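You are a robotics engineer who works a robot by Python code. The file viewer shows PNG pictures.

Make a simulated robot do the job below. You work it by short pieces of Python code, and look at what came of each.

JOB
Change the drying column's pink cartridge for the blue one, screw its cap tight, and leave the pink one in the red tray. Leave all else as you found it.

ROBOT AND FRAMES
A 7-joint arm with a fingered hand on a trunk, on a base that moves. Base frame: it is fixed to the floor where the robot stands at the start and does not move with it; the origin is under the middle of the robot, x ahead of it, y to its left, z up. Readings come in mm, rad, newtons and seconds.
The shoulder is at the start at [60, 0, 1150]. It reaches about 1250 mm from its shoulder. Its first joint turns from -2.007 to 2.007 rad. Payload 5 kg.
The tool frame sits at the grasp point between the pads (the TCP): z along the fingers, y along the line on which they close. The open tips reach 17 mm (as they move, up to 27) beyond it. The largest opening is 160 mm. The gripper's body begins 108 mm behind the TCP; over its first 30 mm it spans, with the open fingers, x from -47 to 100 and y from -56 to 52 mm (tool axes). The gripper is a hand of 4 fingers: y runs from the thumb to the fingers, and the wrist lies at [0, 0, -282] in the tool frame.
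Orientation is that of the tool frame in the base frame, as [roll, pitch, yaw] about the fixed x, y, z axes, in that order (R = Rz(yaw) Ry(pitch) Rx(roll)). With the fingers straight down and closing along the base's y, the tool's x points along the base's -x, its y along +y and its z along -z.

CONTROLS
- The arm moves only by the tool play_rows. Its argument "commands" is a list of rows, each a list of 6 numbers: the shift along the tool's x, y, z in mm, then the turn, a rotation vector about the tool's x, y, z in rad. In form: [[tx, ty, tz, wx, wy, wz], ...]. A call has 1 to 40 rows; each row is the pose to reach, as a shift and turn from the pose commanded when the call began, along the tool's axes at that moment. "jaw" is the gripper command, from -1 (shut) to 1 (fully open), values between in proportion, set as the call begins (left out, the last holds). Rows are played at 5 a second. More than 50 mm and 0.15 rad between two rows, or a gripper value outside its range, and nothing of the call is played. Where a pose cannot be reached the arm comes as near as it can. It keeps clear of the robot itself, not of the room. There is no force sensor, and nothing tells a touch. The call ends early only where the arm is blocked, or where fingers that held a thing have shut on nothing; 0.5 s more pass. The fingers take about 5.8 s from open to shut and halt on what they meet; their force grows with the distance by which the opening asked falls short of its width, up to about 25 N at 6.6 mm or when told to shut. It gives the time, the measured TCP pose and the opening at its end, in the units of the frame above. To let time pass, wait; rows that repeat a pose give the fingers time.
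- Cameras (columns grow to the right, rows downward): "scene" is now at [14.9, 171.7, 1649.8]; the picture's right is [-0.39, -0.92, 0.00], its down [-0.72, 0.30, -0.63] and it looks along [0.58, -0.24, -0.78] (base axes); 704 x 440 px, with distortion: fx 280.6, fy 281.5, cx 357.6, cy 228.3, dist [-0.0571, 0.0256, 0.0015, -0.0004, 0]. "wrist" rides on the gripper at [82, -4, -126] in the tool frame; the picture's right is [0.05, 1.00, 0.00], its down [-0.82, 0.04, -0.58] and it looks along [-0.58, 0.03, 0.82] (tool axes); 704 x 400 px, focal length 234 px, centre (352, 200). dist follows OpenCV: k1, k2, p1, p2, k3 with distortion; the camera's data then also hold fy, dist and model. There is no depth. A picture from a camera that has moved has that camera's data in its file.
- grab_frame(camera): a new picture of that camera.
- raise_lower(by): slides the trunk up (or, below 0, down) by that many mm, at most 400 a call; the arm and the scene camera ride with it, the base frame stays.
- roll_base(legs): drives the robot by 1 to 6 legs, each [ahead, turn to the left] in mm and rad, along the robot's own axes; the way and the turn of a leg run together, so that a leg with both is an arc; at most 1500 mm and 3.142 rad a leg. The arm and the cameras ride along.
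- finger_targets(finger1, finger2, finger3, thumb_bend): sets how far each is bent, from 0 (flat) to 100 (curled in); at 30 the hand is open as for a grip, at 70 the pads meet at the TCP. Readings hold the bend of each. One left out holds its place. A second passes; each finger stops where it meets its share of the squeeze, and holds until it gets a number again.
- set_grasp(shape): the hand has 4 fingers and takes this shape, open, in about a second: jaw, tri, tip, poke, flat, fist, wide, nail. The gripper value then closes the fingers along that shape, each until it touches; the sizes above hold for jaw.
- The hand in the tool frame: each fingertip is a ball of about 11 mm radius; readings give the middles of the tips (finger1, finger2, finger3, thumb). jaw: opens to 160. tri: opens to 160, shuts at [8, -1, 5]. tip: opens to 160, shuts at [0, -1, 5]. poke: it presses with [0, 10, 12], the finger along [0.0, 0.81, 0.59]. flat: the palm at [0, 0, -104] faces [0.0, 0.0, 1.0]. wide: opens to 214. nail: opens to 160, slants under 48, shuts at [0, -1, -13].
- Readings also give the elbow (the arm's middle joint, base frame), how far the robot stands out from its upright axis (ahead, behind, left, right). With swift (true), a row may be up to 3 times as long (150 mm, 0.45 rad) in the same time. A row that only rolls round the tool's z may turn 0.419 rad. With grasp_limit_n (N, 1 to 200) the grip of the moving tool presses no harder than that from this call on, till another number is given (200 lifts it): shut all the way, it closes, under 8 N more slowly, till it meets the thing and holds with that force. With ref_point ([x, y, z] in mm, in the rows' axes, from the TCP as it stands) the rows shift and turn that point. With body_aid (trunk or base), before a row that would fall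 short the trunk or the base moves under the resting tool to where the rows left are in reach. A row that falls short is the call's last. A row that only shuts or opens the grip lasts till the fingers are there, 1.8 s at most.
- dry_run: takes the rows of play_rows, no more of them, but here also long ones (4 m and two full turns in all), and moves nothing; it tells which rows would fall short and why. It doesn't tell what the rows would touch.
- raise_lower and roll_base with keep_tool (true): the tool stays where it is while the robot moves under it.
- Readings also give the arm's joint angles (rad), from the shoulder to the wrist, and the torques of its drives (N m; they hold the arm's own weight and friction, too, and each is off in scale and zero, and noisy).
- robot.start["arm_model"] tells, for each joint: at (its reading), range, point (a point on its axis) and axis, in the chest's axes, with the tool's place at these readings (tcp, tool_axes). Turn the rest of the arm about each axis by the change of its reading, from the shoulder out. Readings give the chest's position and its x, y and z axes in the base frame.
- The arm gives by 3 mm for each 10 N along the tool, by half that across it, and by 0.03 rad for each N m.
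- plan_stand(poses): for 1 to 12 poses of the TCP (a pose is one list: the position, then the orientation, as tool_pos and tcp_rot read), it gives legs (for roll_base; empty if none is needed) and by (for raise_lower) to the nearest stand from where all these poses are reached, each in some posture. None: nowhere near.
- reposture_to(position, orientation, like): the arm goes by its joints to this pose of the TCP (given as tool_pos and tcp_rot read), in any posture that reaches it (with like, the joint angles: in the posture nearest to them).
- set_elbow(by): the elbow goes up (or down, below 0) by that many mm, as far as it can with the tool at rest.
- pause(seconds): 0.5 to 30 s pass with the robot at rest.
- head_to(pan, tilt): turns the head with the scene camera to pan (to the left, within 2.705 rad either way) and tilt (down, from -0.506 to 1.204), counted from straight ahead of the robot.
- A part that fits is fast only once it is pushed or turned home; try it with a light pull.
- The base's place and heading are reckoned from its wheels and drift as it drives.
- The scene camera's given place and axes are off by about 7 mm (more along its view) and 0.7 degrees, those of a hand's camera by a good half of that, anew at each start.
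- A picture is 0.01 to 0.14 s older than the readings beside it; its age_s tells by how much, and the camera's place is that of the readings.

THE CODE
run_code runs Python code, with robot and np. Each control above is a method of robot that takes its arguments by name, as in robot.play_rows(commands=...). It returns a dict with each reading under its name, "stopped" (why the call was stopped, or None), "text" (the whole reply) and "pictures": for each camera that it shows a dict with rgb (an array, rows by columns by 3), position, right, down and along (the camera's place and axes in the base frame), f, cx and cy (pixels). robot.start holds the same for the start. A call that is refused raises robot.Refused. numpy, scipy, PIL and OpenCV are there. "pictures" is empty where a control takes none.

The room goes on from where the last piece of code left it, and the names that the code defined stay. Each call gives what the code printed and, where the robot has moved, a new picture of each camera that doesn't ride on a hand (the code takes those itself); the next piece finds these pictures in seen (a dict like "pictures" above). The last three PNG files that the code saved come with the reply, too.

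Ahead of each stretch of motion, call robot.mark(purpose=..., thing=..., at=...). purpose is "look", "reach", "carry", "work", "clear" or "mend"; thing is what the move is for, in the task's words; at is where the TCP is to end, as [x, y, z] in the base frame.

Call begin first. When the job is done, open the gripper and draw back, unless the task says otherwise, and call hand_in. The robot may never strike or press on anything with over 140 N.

Request:
begin()

```text
The code runs in /workdir/runs/start0.
time: 0.0
tool_pos: [308.7, -314.9, 1015.3]
tcp_rot: [3.14, 0.001, -3.141]
grip_width: 160.0
shape: jaw
bend: [30.0, 30.0, 30.0, 30.0]
fingertips: [[30.3, 90.6, 7.4], [-0.6, 90.4, 7.5], [-29.5, 89.8, 6.9], [0.5, -92.5, 3.7]]
joint angles: [1.581, 0.134, 0.714, 2.403, -0.145, 0.642, -2.325]
joint torques: [-1.11, -22.02, 2.4, -10.95, -0.03, 0.18, 0.42]
elbow: [87.0, -98.6, 1640.8]
trunk travel left (down, up): [-505.0, 485.0]
robot x, y, heading: [-0.1, -2.9, -0.003]
stands out: [378.0, 310.0, 350.0, 424.0]
chest position: [-0.6, 0.1, 1149.8]
chest axes: [[1.0, 0.0, 0.0], [0.0, 1.0, 0.0], [0.0, 0.0, 1.0]]
head pan, tilt: [-0.398, 0.89]
at 0 s; pictures: scene
```

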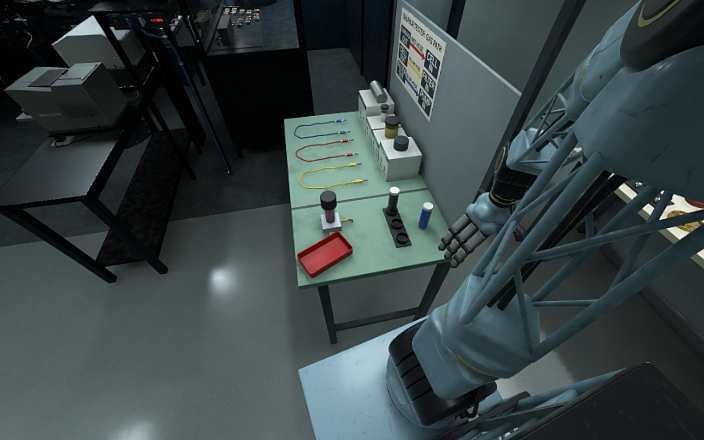

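```python
from PIL import Image
import cv2
print(robot.start.keys())
for k,v in robot.start.items():
    if k not in('pictures','text'): print(k,v)
s=robot.grab_frame(camera='scene')
P0=s['pictures']['scene']
print({k:v for k,v in P0.items() if k!='rgb'})
def crop(p,box,sc,name):
    im=Image.fromarray(p['rgb']).crop(box); im=im.resize((im.width*sc,im.height*sc),Image.BICUBIC); im.save(name)
crop(P0,(280,160,470,300),6,'a.png')
crop(P0,(280,0,470,200),5,'b.png')
w=robot.grab_frame(camera='wrist'); W0=w['pictures']['wrist']
print({k:v for k,v in W0.items() if k!='rgb'})
crop(W0,(0,0,704,400),2,'c.png')
```

```text
dict_keys(['stopped', 'text', 'time', 'tool_pos', 'tcp_rot', 'grip_width', 'shape', 'bend', 'fingertips', 'joint angles', 'joint torques', 'elbow', 'trunk travel left (down, up)', 'robot x, y, heading', 'stands out', 'chest position', 'chest axes', 'head pan, tilt', 'pictures', 'arm_model'])
stopped None
time 0.0
tool_pos [308.7, -314.9, 1015.3]
tcp_rot [3.14, 0.001, -3.141]
grip_width 160.0
shape jaw
bend [30.0, 30.0, 30.0, 30.0]
fingertips [[30.3, 90.6, 7.4], [-0.6, 90.4, 7.5], [-29.5, 89.8, 6.9], [0.5, -92.5, 3.7]]
joint angles [1.581, 0.134, 0.714, 2.403, -0.145, 0.642, -2.325]
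joint torques [-1.11, -22.02, 2.4, -10.95, -0.03, 0.18, 0.42]
elbow [87.0, -98.6, 1640.8]
trunk travel left (down, up) [-505.0, 485.0]
robot x, y, heading [-0.1, -2.9, -0.003]
stands out [378.0, 310.0, 350.0, 424.0]
chest position [-0.6, 0.1, 1149.8]
chest axes [[1.0, 0.0, 0.0], [0.0, 1.0, 0.0], [0.0, 0.0, 1.0]]
head pan, tilt [-0.398, 0.89]
arm_model {'at': [1.58057, 0.13439, 0.71419, 2.40402, -0.14556, 0.64211, -2.32495], 'range': [[-1.95477, 1.95477], [-0.31416, 2.70526], [-2.56563, 2.56563], [0.03491, 2.56563], [-2.86234, 2.86234], [-2.00713, 2.00713], [-3.00197, 3.00197]], 'point': [[60.0, 0.1, -99.9], [60.0, 0.1, 0.1], [59.8, -20.0, 148.5], [87.3, -99.4, 490.4], [172.3, -187.7, 397.8], [309.1, -315.8, 146.7], [309.1, -315.7, 76.7]], 'axis': [[0.0, 0.0, -1.0], [1.0, -0.0098, 0.0], [-0.0013, -0.1339, 0.991], [0.762, 0.6417, 0.0877], [0.4365, -0.4088, -0.8015], [0.6845, 0.729, 0.0009], [-0.0001, 0.0013, -1.0]], 'slides': [False, False, False, False, False, False, False], 'tcp': [309.1, -315.4, -135.1], 'tool_axes': [[-1.0, -0.0002, 0.0001], [-0.0002, 1.0, 0.0013], [-0.0001, 0.0013, -1.0]]}
{'position': array([  14.9,  171.7, 1649.8]), 'right': array([-0.3872, -0.922 ,  0.    ]), 'down': array([-0.7168,  0.3011, -0.6289]), 'along': array([ 0.5799, -0.2435, -0.7775]), 'f': 280.6, 'cx': 357.6, 'cy': 228.3, 'fy': 281.5, 'dist': array([-0.0571,  0.0256,  0.0015, -0.0004,  0.    ]), 'model': 'radial', 'age_s': 0.104}
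{'position': array([ 227.1, -319.4, 1140.8]), 'right': array([-0.0523,  0.9987,  0.001 ]), 'down': array([0.8153, 0.0421, 0.5774]), 'along': array([ 0.5766,  0.0311, -0.8164]), 'f': 234.2, 'cx': 352.0, 'cy': 200.0, 'age_s': 0.121}
at 0 s; pictures: a.png, b.png, c.png
```

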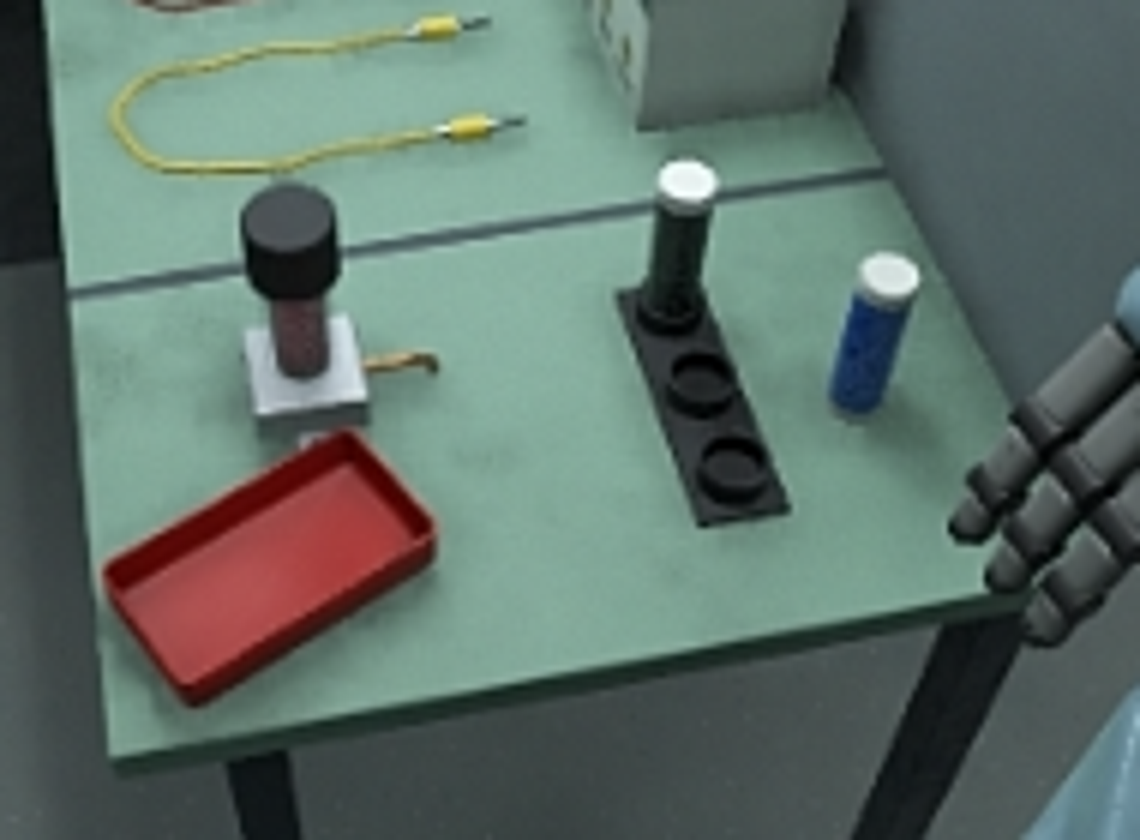

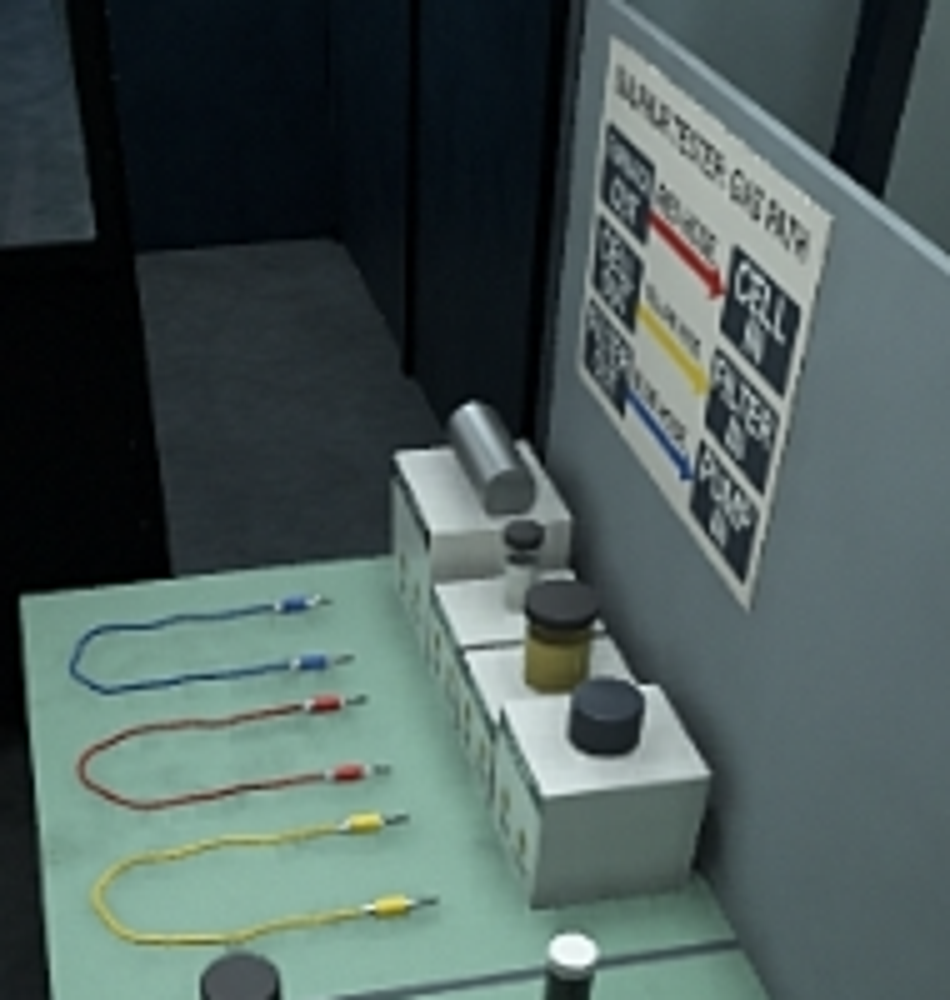

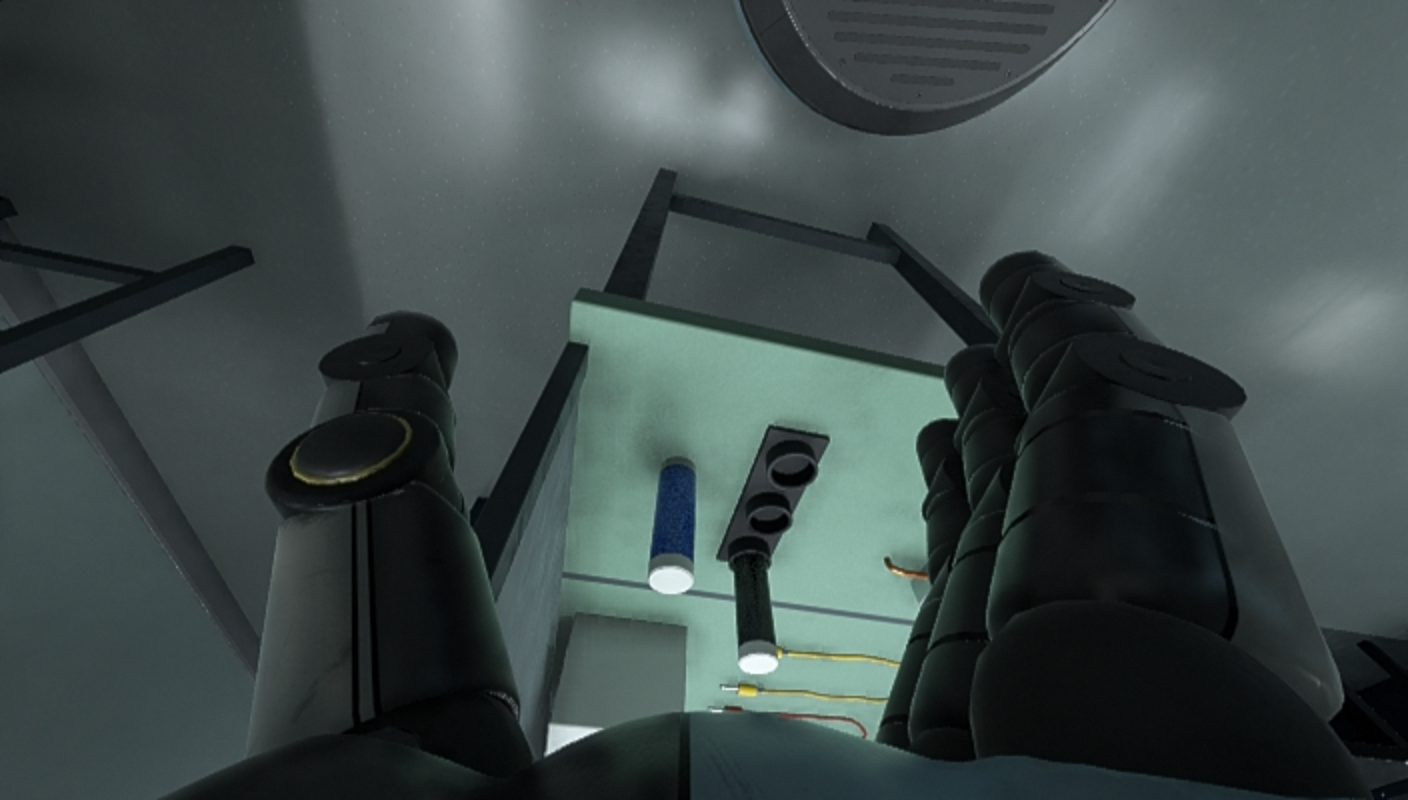

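```python
from scipy.spatial.transform import Rotation as Rot
np.set_printoptions(precision=3,suppress=True,linewidth=150)
def Kof(p): return np.array([[p['f'],0,p['cx']],[0,p.get('fy',p['f']),p['cy']],[0,0,1.]])
def Rof(p): return np.array([p['right'],p['down'],p['along']],float).T
def ray(p,uv):
    d=np.array(p.get('dist',np.zeros(5)),float)
    n=cv2.undistortPoints(np.array([[uv]],float),Kof(p),d)[0,0]
    v=Rof(p)@np.array([n[0],n[1],1]); return np.array(p['position'],float),v/np.linalg.norm(v)
def proj(p,X):
    X=np.atleast_2d(np.array(X,float)); Xc=(X-p['position'])@Rof(p)
    d=np.array(p.get('dist',np.zeros(5)),float)
    return cv2.projectPoints(Xc,np.zeros(3),np.zeros(3),Kof(p),d)[0][:,0]
def onz(p,uv,z):
    o,v=ray(p,uv); return o+v*(z-o[2])/v[2]
def tri(*obs):
    A=np.zeros((3,3));b=np.zeros(3);rs=[ray(p,uv) for p,uv in obs]
    for o,v in rs:
        M=np.eye(3)-np.outer(v,v);A+=M;b+=M@o
    X=np.linalg.solve(A,b)
    return X,[round(float(np.linalg.norm(np.cross(X-o,v))),1) for o,v in rs]
S=lambda u,v:(280+u/6-.5,160+v/6-.5)
Wc=lambda u,v:(u/2-.5,v/2-.5)
for n,a,b in [('blue top',(889,273),(671,579)),('dark top',(687,181),(758,663)),('rack nl',(700,526),(829,436)),('rack nr',(790,512),(769,426)),('pipe',(434,366),(888,561)),('plug',(470,127),(748,691)),('ring1',(733,462),(792,465)),('ring2',(702,377),(769,515))]:
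    print(n,tri((P0,S(*a)),(W0,Wc(*b))))
```

```text
blue top (array([ 559.333, -329.761,  919.723]), [1.7, 1.7])
dark top (array([ 667.301, -248.385,  930.583]), [1.4, 1.4])
rack nl (array([ 505.261, -188.599,  802.204]), [4.0, 4.0])
rack nr (array([ 495.37 , -246.208,  800.953]), [2.5, 2.5])
pipe (array([683.625, -84.119, 807.177]), [4.2, 4.2])
plug (array([ 892.381, -210.028,  836.276]), [25.2, 25.2])
ring1 (array([ 530.223, -222.526,  817.987]), [4.7, 4.7])
ring2 (array([ 598.131, -235.784,  819.681]), [4.4, 4.4])
at 0 s; pictures: none, as the robot has not moved
```

```python
for n,a in [('tab nl',(112,760)),('tab nr',(1025,592)),('seam l',(70,295)),('seam r',(885,175)),('blue bot',(855,405))]:
    print(n,onz(P0,S(*a),800))
for n,a in [('tray',(103,575)),('tray',(348,428)),('tray',(437,522)),('tray',(192,692))]:
    print(n,onz(P0,S(*a),828))
for z in (825,835):
  for n,a in [('base',(244,328)),('base',(350,315)),('base',(367,400)),('base',(256,416)),('col bot',(303,360))]:
    print(z,n,onz(P0,S(*a),z))
for z in (930,950,970,990):
    print(z,onz(P0,S(289,218),z), np.linalg.norm(onz(P0,S(242,220),z)-onz(P0,S(336,216),z)))
print(np.linalg.norm(onz(P0,S(860,273),920)-onz(P0,S(919,273),920)))
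crop(P0,(305,180,365,245),16,'a.png')
crop(W0,(300,200,480,350),7,'b.png')
```

```text
tab nl [496.724 185.423 800.   ]
tab nr [ 391.887 -349.675  800.   ]
seam l [851.584 118.882 800.   ]
seam r [ 737.23  -464.507  800.   ]
blue bot [ 557.038 -329.944  800.   ]
tray [598.629 158.17  828.   ]
tray [645.76  -11.657 828.   ]
tray [558.133 -35.95  828.   ]
tray [504.2   132.729 828.   ]
825 base [753.223  21.854 825.   ]
825 base [736.942 -46.41  825.   ]
825 base [664.625 -31.247 825.   ]
825 base [679.557  37.79  825.   ]
825 col bot [711.948  -4.817 825.   ]
835 base [744.272  23.671 835.   ]
835 base [728.188 -43.765 835.   ]
835 base [656.748 -28.787 835.   ]
835 base [671.498  39.414 835.   ]
835 col bot [703.497  -2.677 835.   ]
930 [733.968 -11.907 930.   ] 57.050243641039955
950 [713.989  -6.805 950.   ] 55.46507432620133
970 [694.009  -1.704 970.   ] 53.879905011362744
990 [674.029   3.398 990.   ] 52.29473569652419
35.703072837679656
at 0 s; pictures: a.png, b.png
```

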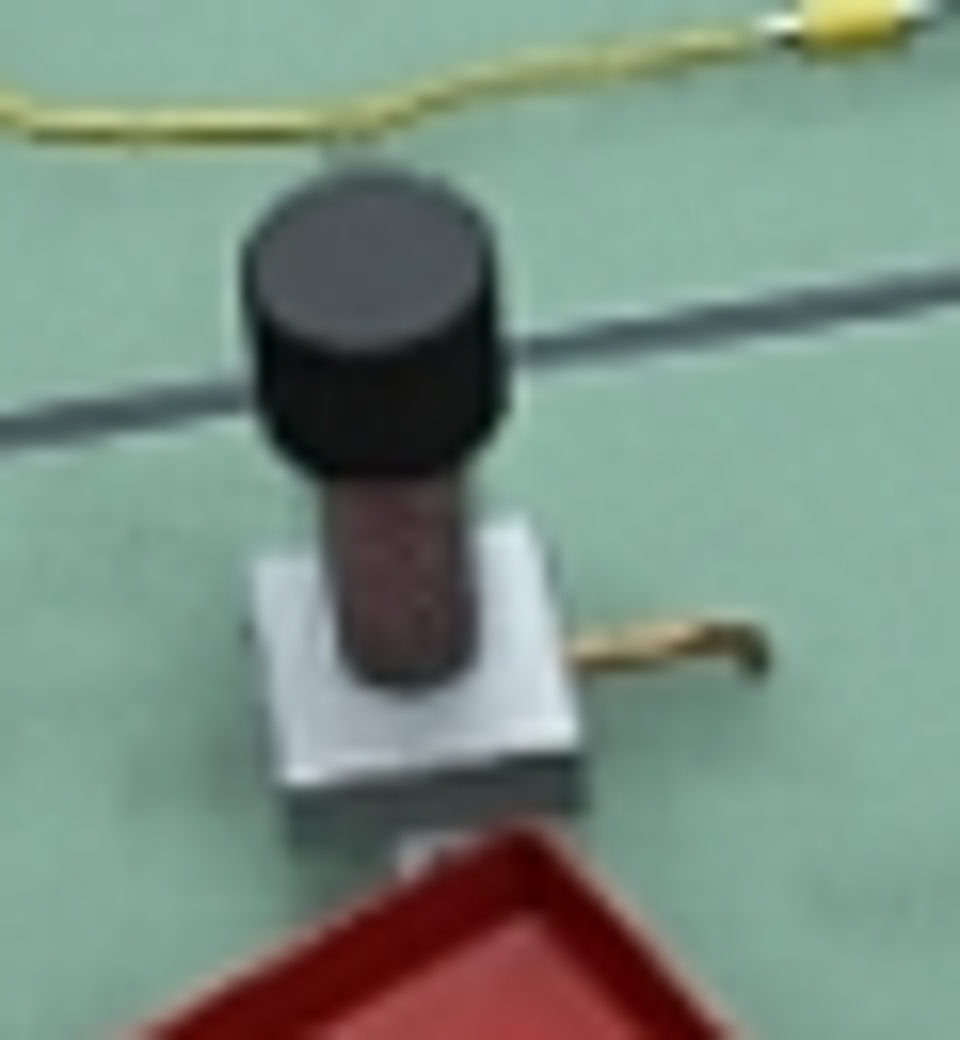

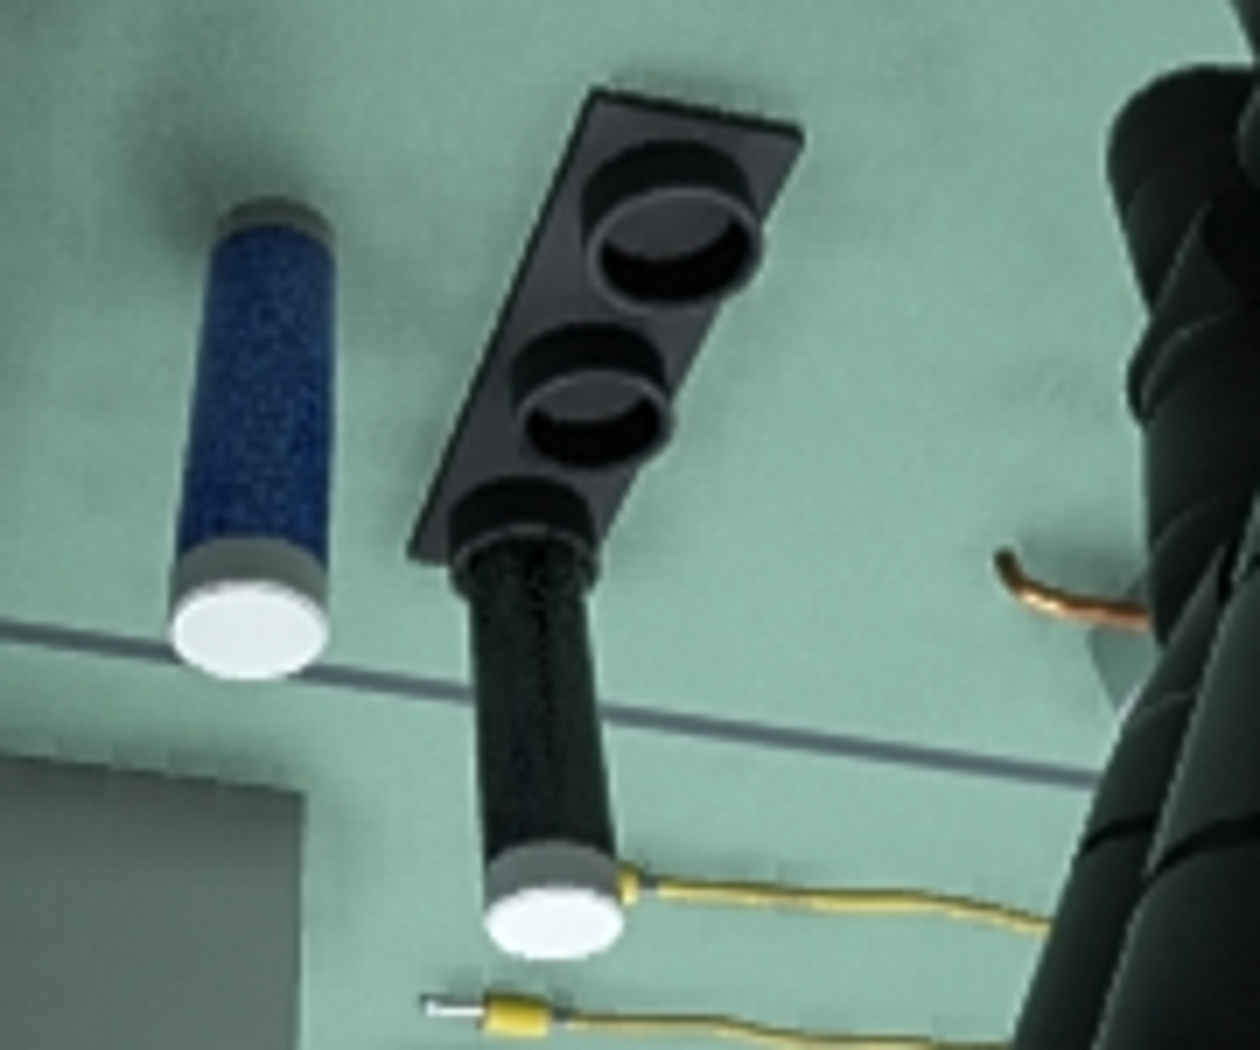

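```python
AM=robot.start['arm_model']
def fk(q,chest=(0,0,1150)):
    R=np.eye(3);t=np.zeros(3);pts=[]
    for i in range(7):
        a=np.array(AM['axis'][i]);a/=np.linalg.norm(a);p=np.array(AM['point'][i])
        pts.append(R@p+t+chest)
        Ri=Rot.from_rotvec(a*(q[i]-AM['at'][i])).as_matrix()
        t=R@(p-Ri@p)+t;R=R@Ri
    return R@np.array(AM['tcp'])+t+chest,R@np.array(AM['tool_axes']).T,pts
def Rdown(psi): # psi: turn about base z (ccw from above) from the start orientation
    return Rot.from_euler('z',psi).as_matrix()@np.diag([-1.,1,-1])
def Rmeas(r): return Rot.from_euler('xyz',r['tcp_rot']).as_matrix()
cmd={'p':np.array(robot.start['tool_pos'],float),'R':Rmeas(robot.start),'psi':0.0}
def mkrows(poses):
    rows=[];prev=np.zeros(3)
    for p,R in poses:
        t=cmd['R'].T@(np.array(p)-cmd['p']); w=Rot.from_matrix(cmd['R'].T@R).as_rotvec()
        n=np.linalg.norm(w)
        if n>1e-6:
            c=[w+k*2*np.pi*w/n for k in(-1,0,1)]; w=min(c,key=lambda x:np.linalg.norm(x-prev))
        prev=w; rows.append([float(x) for x in np.r_[t,w]])
    return rows
def line(p0,a0,p1,a1,n):
    return [(np.array(p0)+(np.array(p1)-p0)*s,Rdown(a0+(a1-a0)*s)) for s in np.arange(1,n+1)/n]
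for a in (-2,-3,-4,-5,-6,1,2):
    r=robot.dry_run(commands=mkrows(line(cmd['p'],0,[707,-4,1040],a,40)))
    print(a,r['text'])
print(r.keys())
for uv in [(587,345),(567,342),(493,600)]:
    print(onz(W0,Wc(*uv),800))
```

```text
-2 every row is in reach
fingertips at the last pose, as now bent (base frame): [[802.0, -15.0, 1032.0], [789.0, -42.0, 1032.0], [777.0, -69.0, 1032.0], [624.0, 34.0, 1036.0]]
-3 every row is in reach
fingertips at the last pose, as now bent (base frame): [[750.0, -90.0, 1032.0], [720.0, -94.0, 1032.0], [690.0, -98.0, 1033.0], [695.0, 86.0, 1035.0]]
-4 every row is in reach
fingertips at the last pose, as now bent (base frame): [[659.0, -86.0, 1033.0], [639.0, -64.0, 1033.0], [620.0, -41.0, 1033.0], [777.0, 55.0, 1035.0]]
-5 every row is in reach
fingertips at the last pose, as now bent (base frame): [[613.0, -8.0, 1033.0], [621.0, 21.0, 1033.0], [630.0, 50.0, 1033.0], [796.0, -31.0, 1035.0]]
-6 would fall short: row 38, 39, 40 (row 38: joint 7 at its end (1 is at the shoulder); short by 5.0 mm and 0.07 rad; another posture of the arm reaches the last pose; with body_aid the robot looks for a place from which the rows are in reach)
fingertips at the last pose, as now bent (base frame): [[654.0, 73.0, 1033.0], [682.0, 82.0, 1032.0], [711.0, 90.0, 1032.0], [733.0, -93.0, 1035.0]]
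1 every row is in reach
fingertips at the last pose, as now bent (base frame): [[616.0, 19.0, 1033.0], [632.0, 44.0, 1033.0], [648.0, 69.0, 1033.0], [785.0, -54.0, 1035.0]]
2 every row is in reach
fingertips at the last pose, as now bent (base frame): [[638.0, -69.0, 1033.0], [626.0, -42.0, 1033.0], [613.0, -15.0, 1033.0], [791.0, 34.0, 1035.0]]
dict_keys(['stopped', 'text', 'every row is in reach', 'fingertips at the last pose, as now bent (base frame)', 'pictures'])
[ 416.532 -406.18   800.   ]
[ 414.59  -422.258  800.   ]
[ 791.569 -559.719  800.   ]
at 0 s; pictures: scene
```

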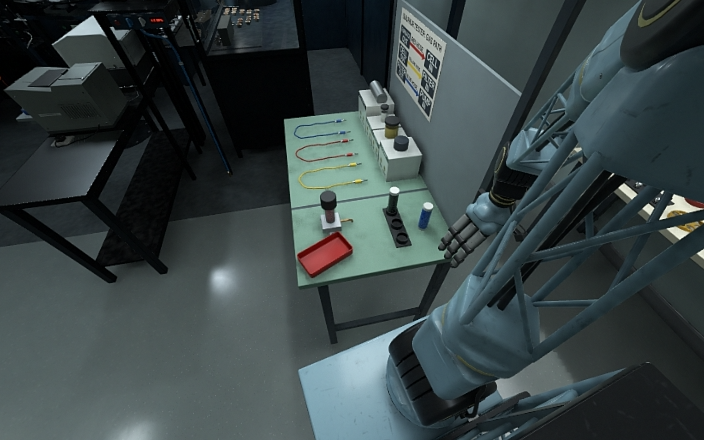

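```python
log=[]
def show(r):
    print('t',r['time'],'stopped',r['stopped'],'| pos',r['tool_pos'],'rot',r['tcp_rot'],'w',r['grip_width'],'bend',r['bend'])
    print('   tips',r['fingertips']);print('   q',r['joint angles'],'tau',r['joint torques'],'elbow',r['elbow'],'chest',r['chest position'])
def play(poses,psi=None,**kw):
    r=robot.play_rows(commands=mkrows(poses),**kw)
    cmd['p']=np.array(poses[-1][0],float);cmd['R']=poses[-1][1]
    if psi is not None: cmd['psi']=psi
    log.append(r);show(r)
    if r['stopped']: print(r['text'])
    return r
def bez(pts,a1,n=None,step=35,astep=0.14):
    pts=[cmd['p']]+[np.array(p,float) for p in pts];a0=cmd['psi']
    def B(s):
        q=list(pts)
        while len(q)>1:q=[a*(1-s)+b*s for a,b in zip(q,q[1:])]
        return q[0]
    ss=np.linspace(0,1,400);C=np.array([B(s) for s in ss]);L=np.r_[0,np.cumsum(np.linalg.norm(np.diff(C,axis=0),axis=1))]
    if n is None:n=int(max(np.ceil(L[-1]/step),np.ceil(abs(a1-a0)/astep),1))
    return [(B(np.interp(u*L[-1],L,ss)) if L[-1]>1e-6 else pts[-1],Rdown(a0+(a1-a0)*u)) for u in np.arange(1,n+1)/n]
def wrist(name='c.png',box=(0,0,704,400),sc=2):
    r=robot.grab_frame(camera='wrist');p=r['pictures']['wrist'];crop(p,box,sc,name);p['tp']=np.array(log[-1]['tool_pos']);p['tR']=Rmeas(log[-1]);return p
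J=lambda w:w/80-1
robot.mark(purpose='reach',thing="drying column's cap",at=[707,-4,940])
r=play(bez([[430,-150,1080],[690,-10,1075]],-3.1),-3.1,jaw=J(105))
print(r['pictures'].keys())
W1=wrist()
```

```text
t 5.1 stopped None | pos [690.9, -10.6, 1073.1] rot [3.142, 0.005, 0.042] w 103.2 bend [44.0, 44.0, 44.0, 44.0]
   tips [[30.3, 63.3, 6.2], [0.0, 62.9, 6.2], [-29.7, 63.1, 6.0], [-0.4, -65.2, 3.9]]
   q [0.407, 0.445, 0.501, 1.801, -0.253, 0.965, 1.728] tau [-0.93, -44.83, 6.67, -13.34, -0.12, 0.16, 0.41] elbow [297.8, -78.5, 1585.5] chest [-0.7, 0.3, 1149.6]
dict_keys([])
at 5 s; pictures: scene, c.png
```

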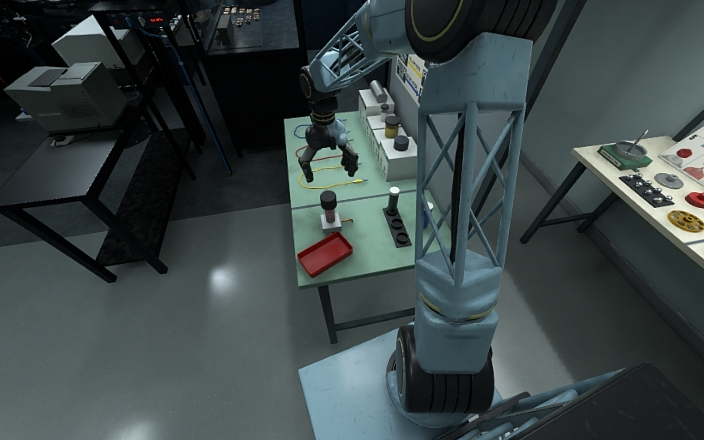

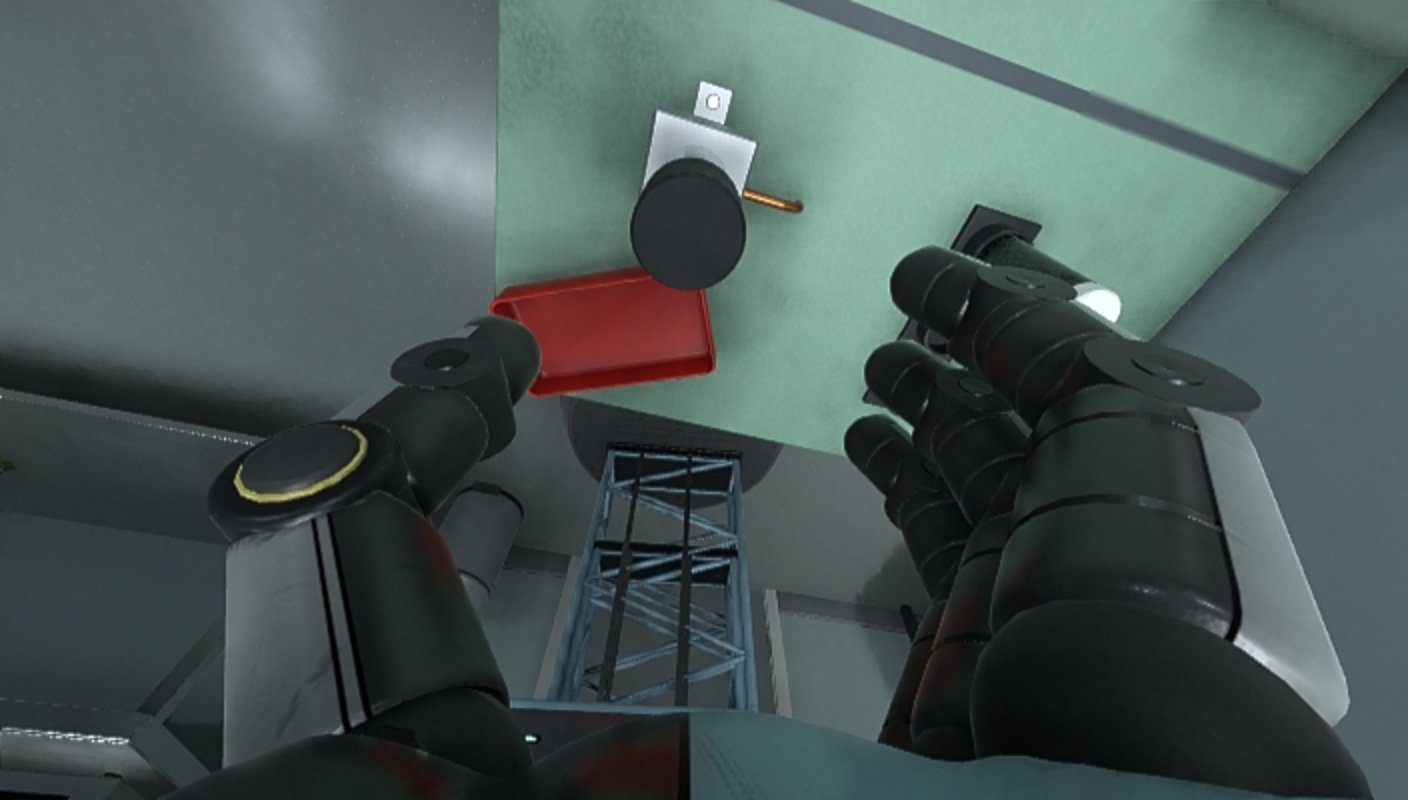

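```python
P1=seen['scene']
crop(W1,(290,30,410,160),8,'a.png')
print(tri((P0,S(289,218)),(W1,Wc(688,231))))
for n,a,b in [('base fl',(244,328),(657,112)),('base fr',(350,315),(756,141)),('tray fl',(103,575),(491,303)),('tray nr',(437,522),(713,373)),('tray nl',(192,692),(531,394)),('rack fl',(616,293),(976,206))]:
    print(n,tri((P0,S(*a)),(W1,Wc(*b))))
print('pipe',tri((P0,S(434,370)),(W1,Wc(798,206)),(W0,Wc(887,559))))
def circ(c,r,z,n=72):
    a=np.linspace(0,2*np.pi,n,endpoint=False);return np.c_[c[0]+r*np.cos(a),c[1]+r*np.sin(a),np.full(n,z)]
def overlay(p,sets,box,sc,name,gamma=1.0):
    rgb=(255*(p['rgb']/255.)**gamma).astype(np.uint8)
    im=Image.fromarray(rgb).crop(box); im=np.array(im.resize((im.width*sc,im.height*sc),Image.BICUBIC))
    cols=[(255,0,0),(0,255,0),(255,255,0),(0,255,255),(255,0,255)]
    for i,X in enumerate(sets):
        for u,v in proj(p,X):
            cv2.circle(im,(int(round((u+.5-box[0])*sc)),int(round((v+.5-box[1])*sc))),1,cols[i%5],-1)
    Image.fromarray(im).save(name)
def fitc(P):
    P=np.array(P)[:,:2];A=np.c_[2*P,np.ones(len(P))];s=np.linalg.lstsq(A,(P**2).sum(1),rcond=None)[0]
    r=np.sqrt(s[2]+s[0]**2+s[1]**2);return s[:2],round(r,2),round(np.std(np.linalg.norm(P-s[:2],axis=1)),2)
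for z in (950,955,960,965):
    print(z,fitc([onz(W1,Wc(*a),z) for a in [(631,232),(746,232),(688,290),(690,171),(648,273),(728,273)]]))
```

```text
(array([705.159,  -2.012, 959.217]), [2.5, 2.5])
base fl (array([745.004,  25.527, 834.868]), [2.0, 2.0])
base fr (array([733.919, -43.238, 828.584]), [2.2, 2.2])
tray fl (array([596.097, 159.399, 832.495]), [1.3, 1.3])
tray nr (array([549.928, -31.41 , 840.467]), [1.4, 1.4])
tray nl (array([503.887, 135.996, 830.715]), [3.4, 3.4])
rack fl (array([ 703.118, -226.202,  804.317]), [0.8, 0.8])
pipe (array([687.553, -84.124, 800.705]), [3.5, 1.7, 4.7])
950 (array([701.251,   0.298]), np.float64(29.92), np.float64(0.29))
955 (array([702.69,   0.26]), np.float64(29.32), np.float64(0.28))
960 (array([704.128,   0.222]), np.float64(28.72), np.float64(0.28))
965 (array([705.567,   0.183]), np.float64(28.11), np.float64(0.27))
at 5 s; pictures: a.png
```

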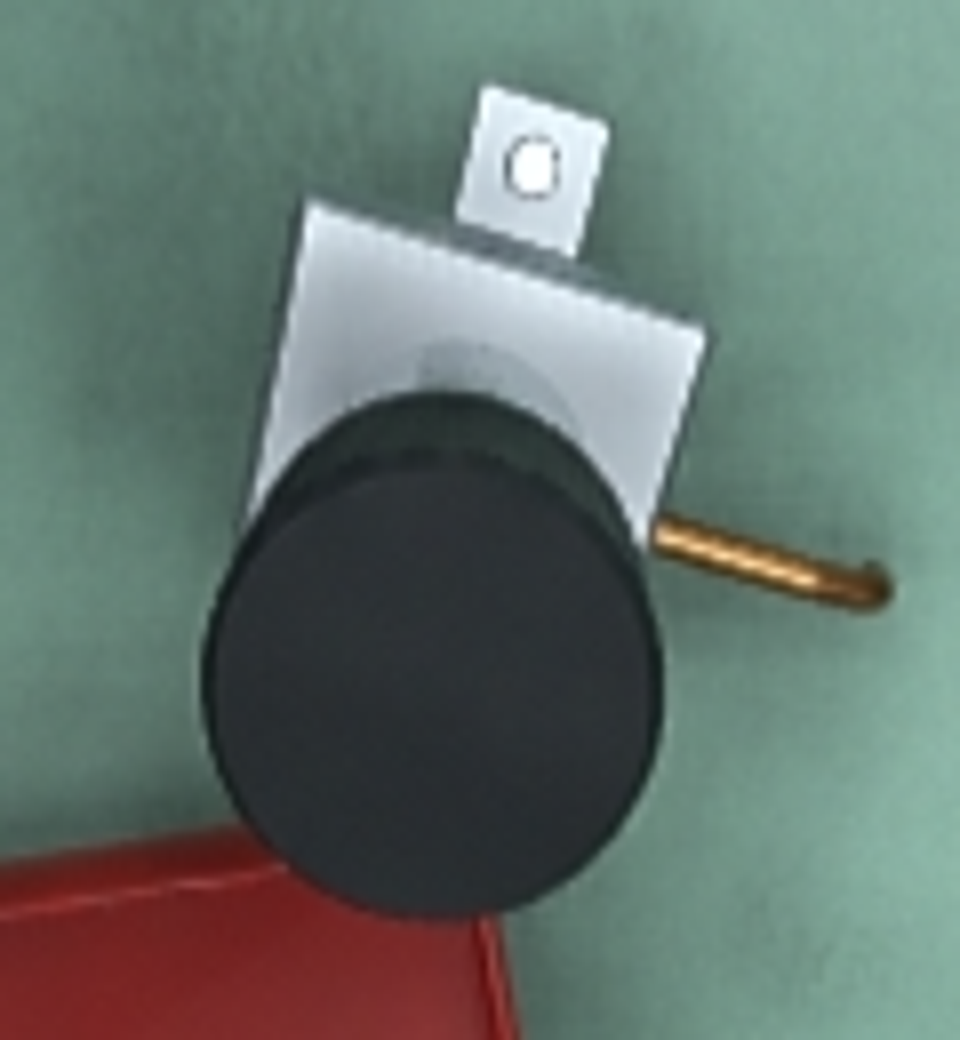

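```python
r=play(bez([[704,0,1040],[704,0,990]],-4.2),-4.2)
W2=wrist()
print({k:v for k,v in W2.items() if k!='rgb'})
overlay(W2,[circ((704,0),28,959),circ((704,0),28,915)],(260,60,440,240),5,'a.png',0.6)
```

```text
t 7.2 stopped None | pos [704.5, -0.5, 989.2] rot [3.141, 0.003, -1.059] w 103.2 bend [44.0, 44.0, 44.0, 44.0]
   tips [[30.3, 63.3, 6.2], [0.0, 62.9, 6.2], [-29.7, 63.1, 6.0], [-0.4, -65.2, 3.9]]
   q [0.176, 0.531, 0.225, 1.826, -0.152, 0.805, 2.756] tau [-1.62, -50.69, 4.29, -12.31, -0.07, 0.16, 0.42] elbow [345.3, -39.7, 1559.0] chest [-0.5, 0.0, 1149.9]
{'position': array([ 748.3,  -70.8, 1113.4]), 'right': array([-0.847, -0.532, -0.   ]), 'down': array([-0.434,  0.69 ,  0.58 ]), 'along': array([-0.308,  0.491, -0.815]), 'f': 234.2, 'cx': 352.0, 'cy': 200.0, 'age_s': 0.116, 'tp': array([704.5,  -0.5, 989.2]), 'tR': array([[ 0.49 , -0.872, -0.002],
       [-0.872, -0.49 ,  0.002],
       [-0.003,  0.001, -1.   ]])}
at 7 s; pictures: scene, c.png, a.png
```

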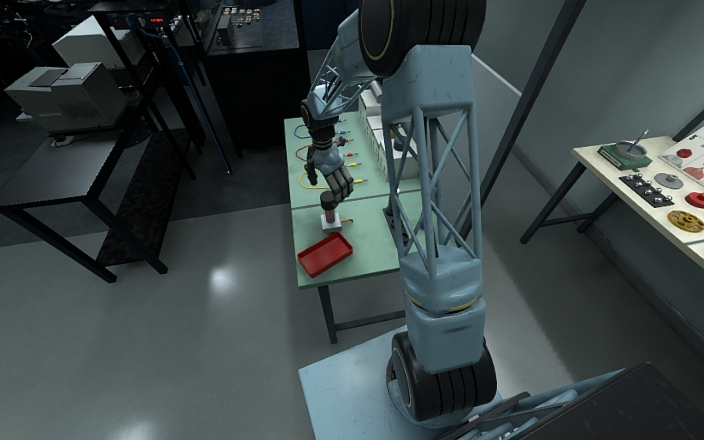

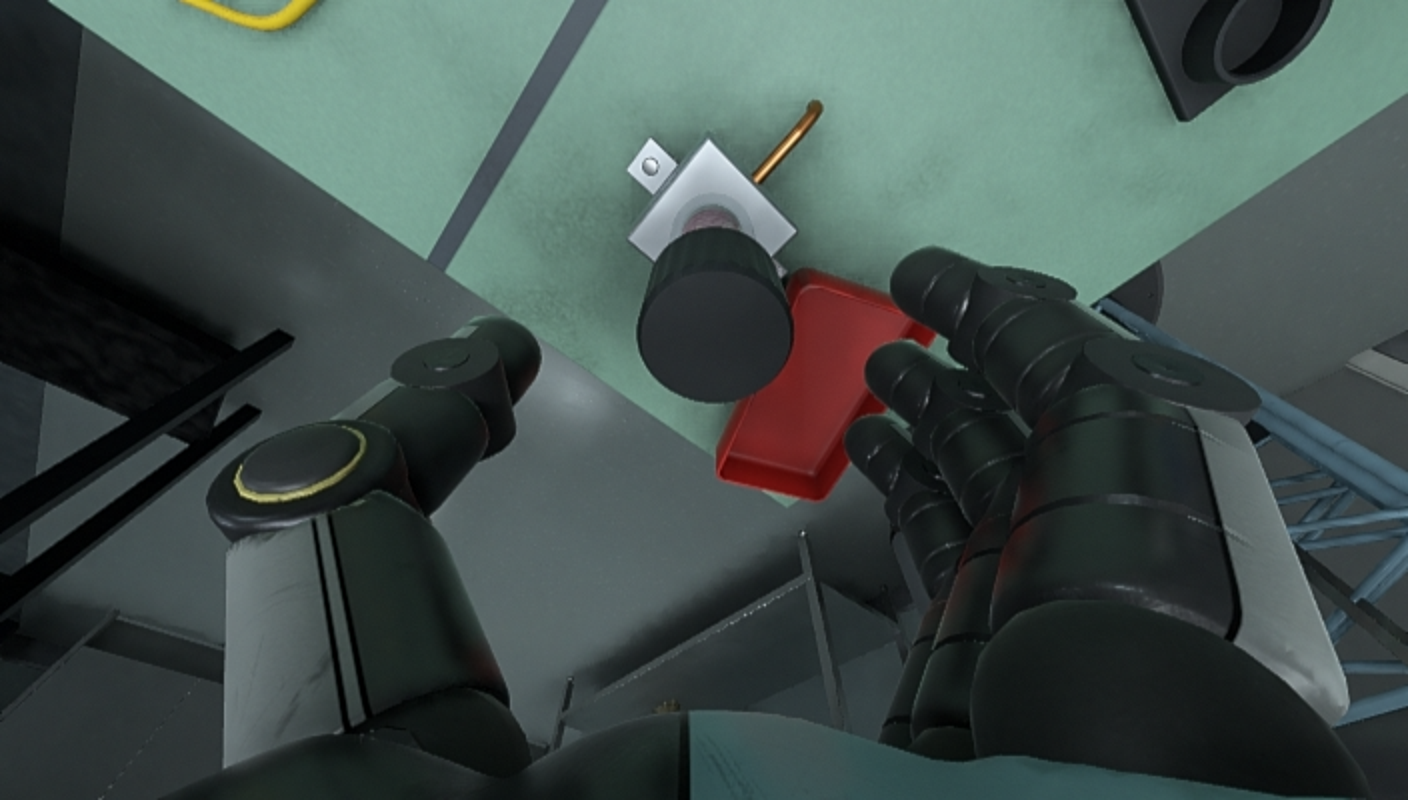

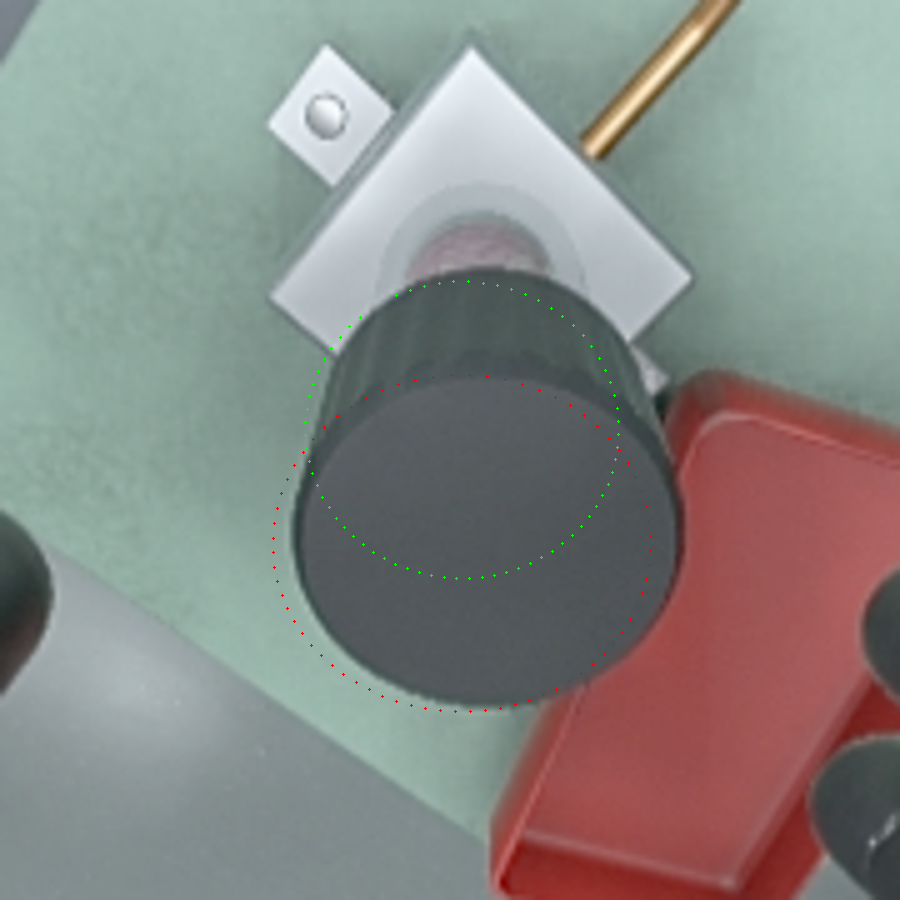

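```python
W0['tp']=np.array(robot.start['tool_pos']);W0['tR']=Rmeas(robot.start)
def ballsil(p,c,r=11,n=48):
    d=c-p['position'];L=np.linalg.norm(d);d=d/L;u=np.cross(d,[0.3,0.5,0.1]);u/=np.linalg.norm(u);v=np.cross(d,u)
    a=np.linspace(0,2*np.pi,n,endpoint=False);rr=r*np.sqrt(1-(r/L)**2)
    return c-d*r*r/L+rr*(np.outer(np.cos(a),u)+np.outer(np.sin(a),v))
tips=[W2['tp']+W2['tR']@np.array(t) for t in log[-1]['fingertips']]
overlay(W2,[ballsil(W2,t) for t in tips],(210,100,510,260),5,'a.png',0.5)
tips=[W0['tp']+W0['tR']@np.array(t) for t in robot.start['fingertips']]
overlay(W0,[ballsil(W0,t) for t in tips],(160,100,560,260),4,'b.png',0.5)
crop(W2,(300,40,430,150),10,'c.png')
for W in (W0,W1,W2): print(W['tR'].T@(W['position']-W['tp']),(W['tR'].T@Rof(W)).T.ravel())
```

```text
[  81.477   -4.252 -125.588] [ 0.052  0.999  0.001 -0.816  0.043 -0.577 -0.576  0.029  0.817]
[  81.38    -5.613 -125.306] [ 0.052  0.999 -0.002 -0.816  0.042 -0.577 -0.576  0.031  0.817]
[  82.37    -3.685 -124.45 ] [ 0.05   0.999  0.001 -0.816  0.041 -0.577 -0.576  0.028  0.817]
at 7 s; pictures: a.png, b.png, c.png
```

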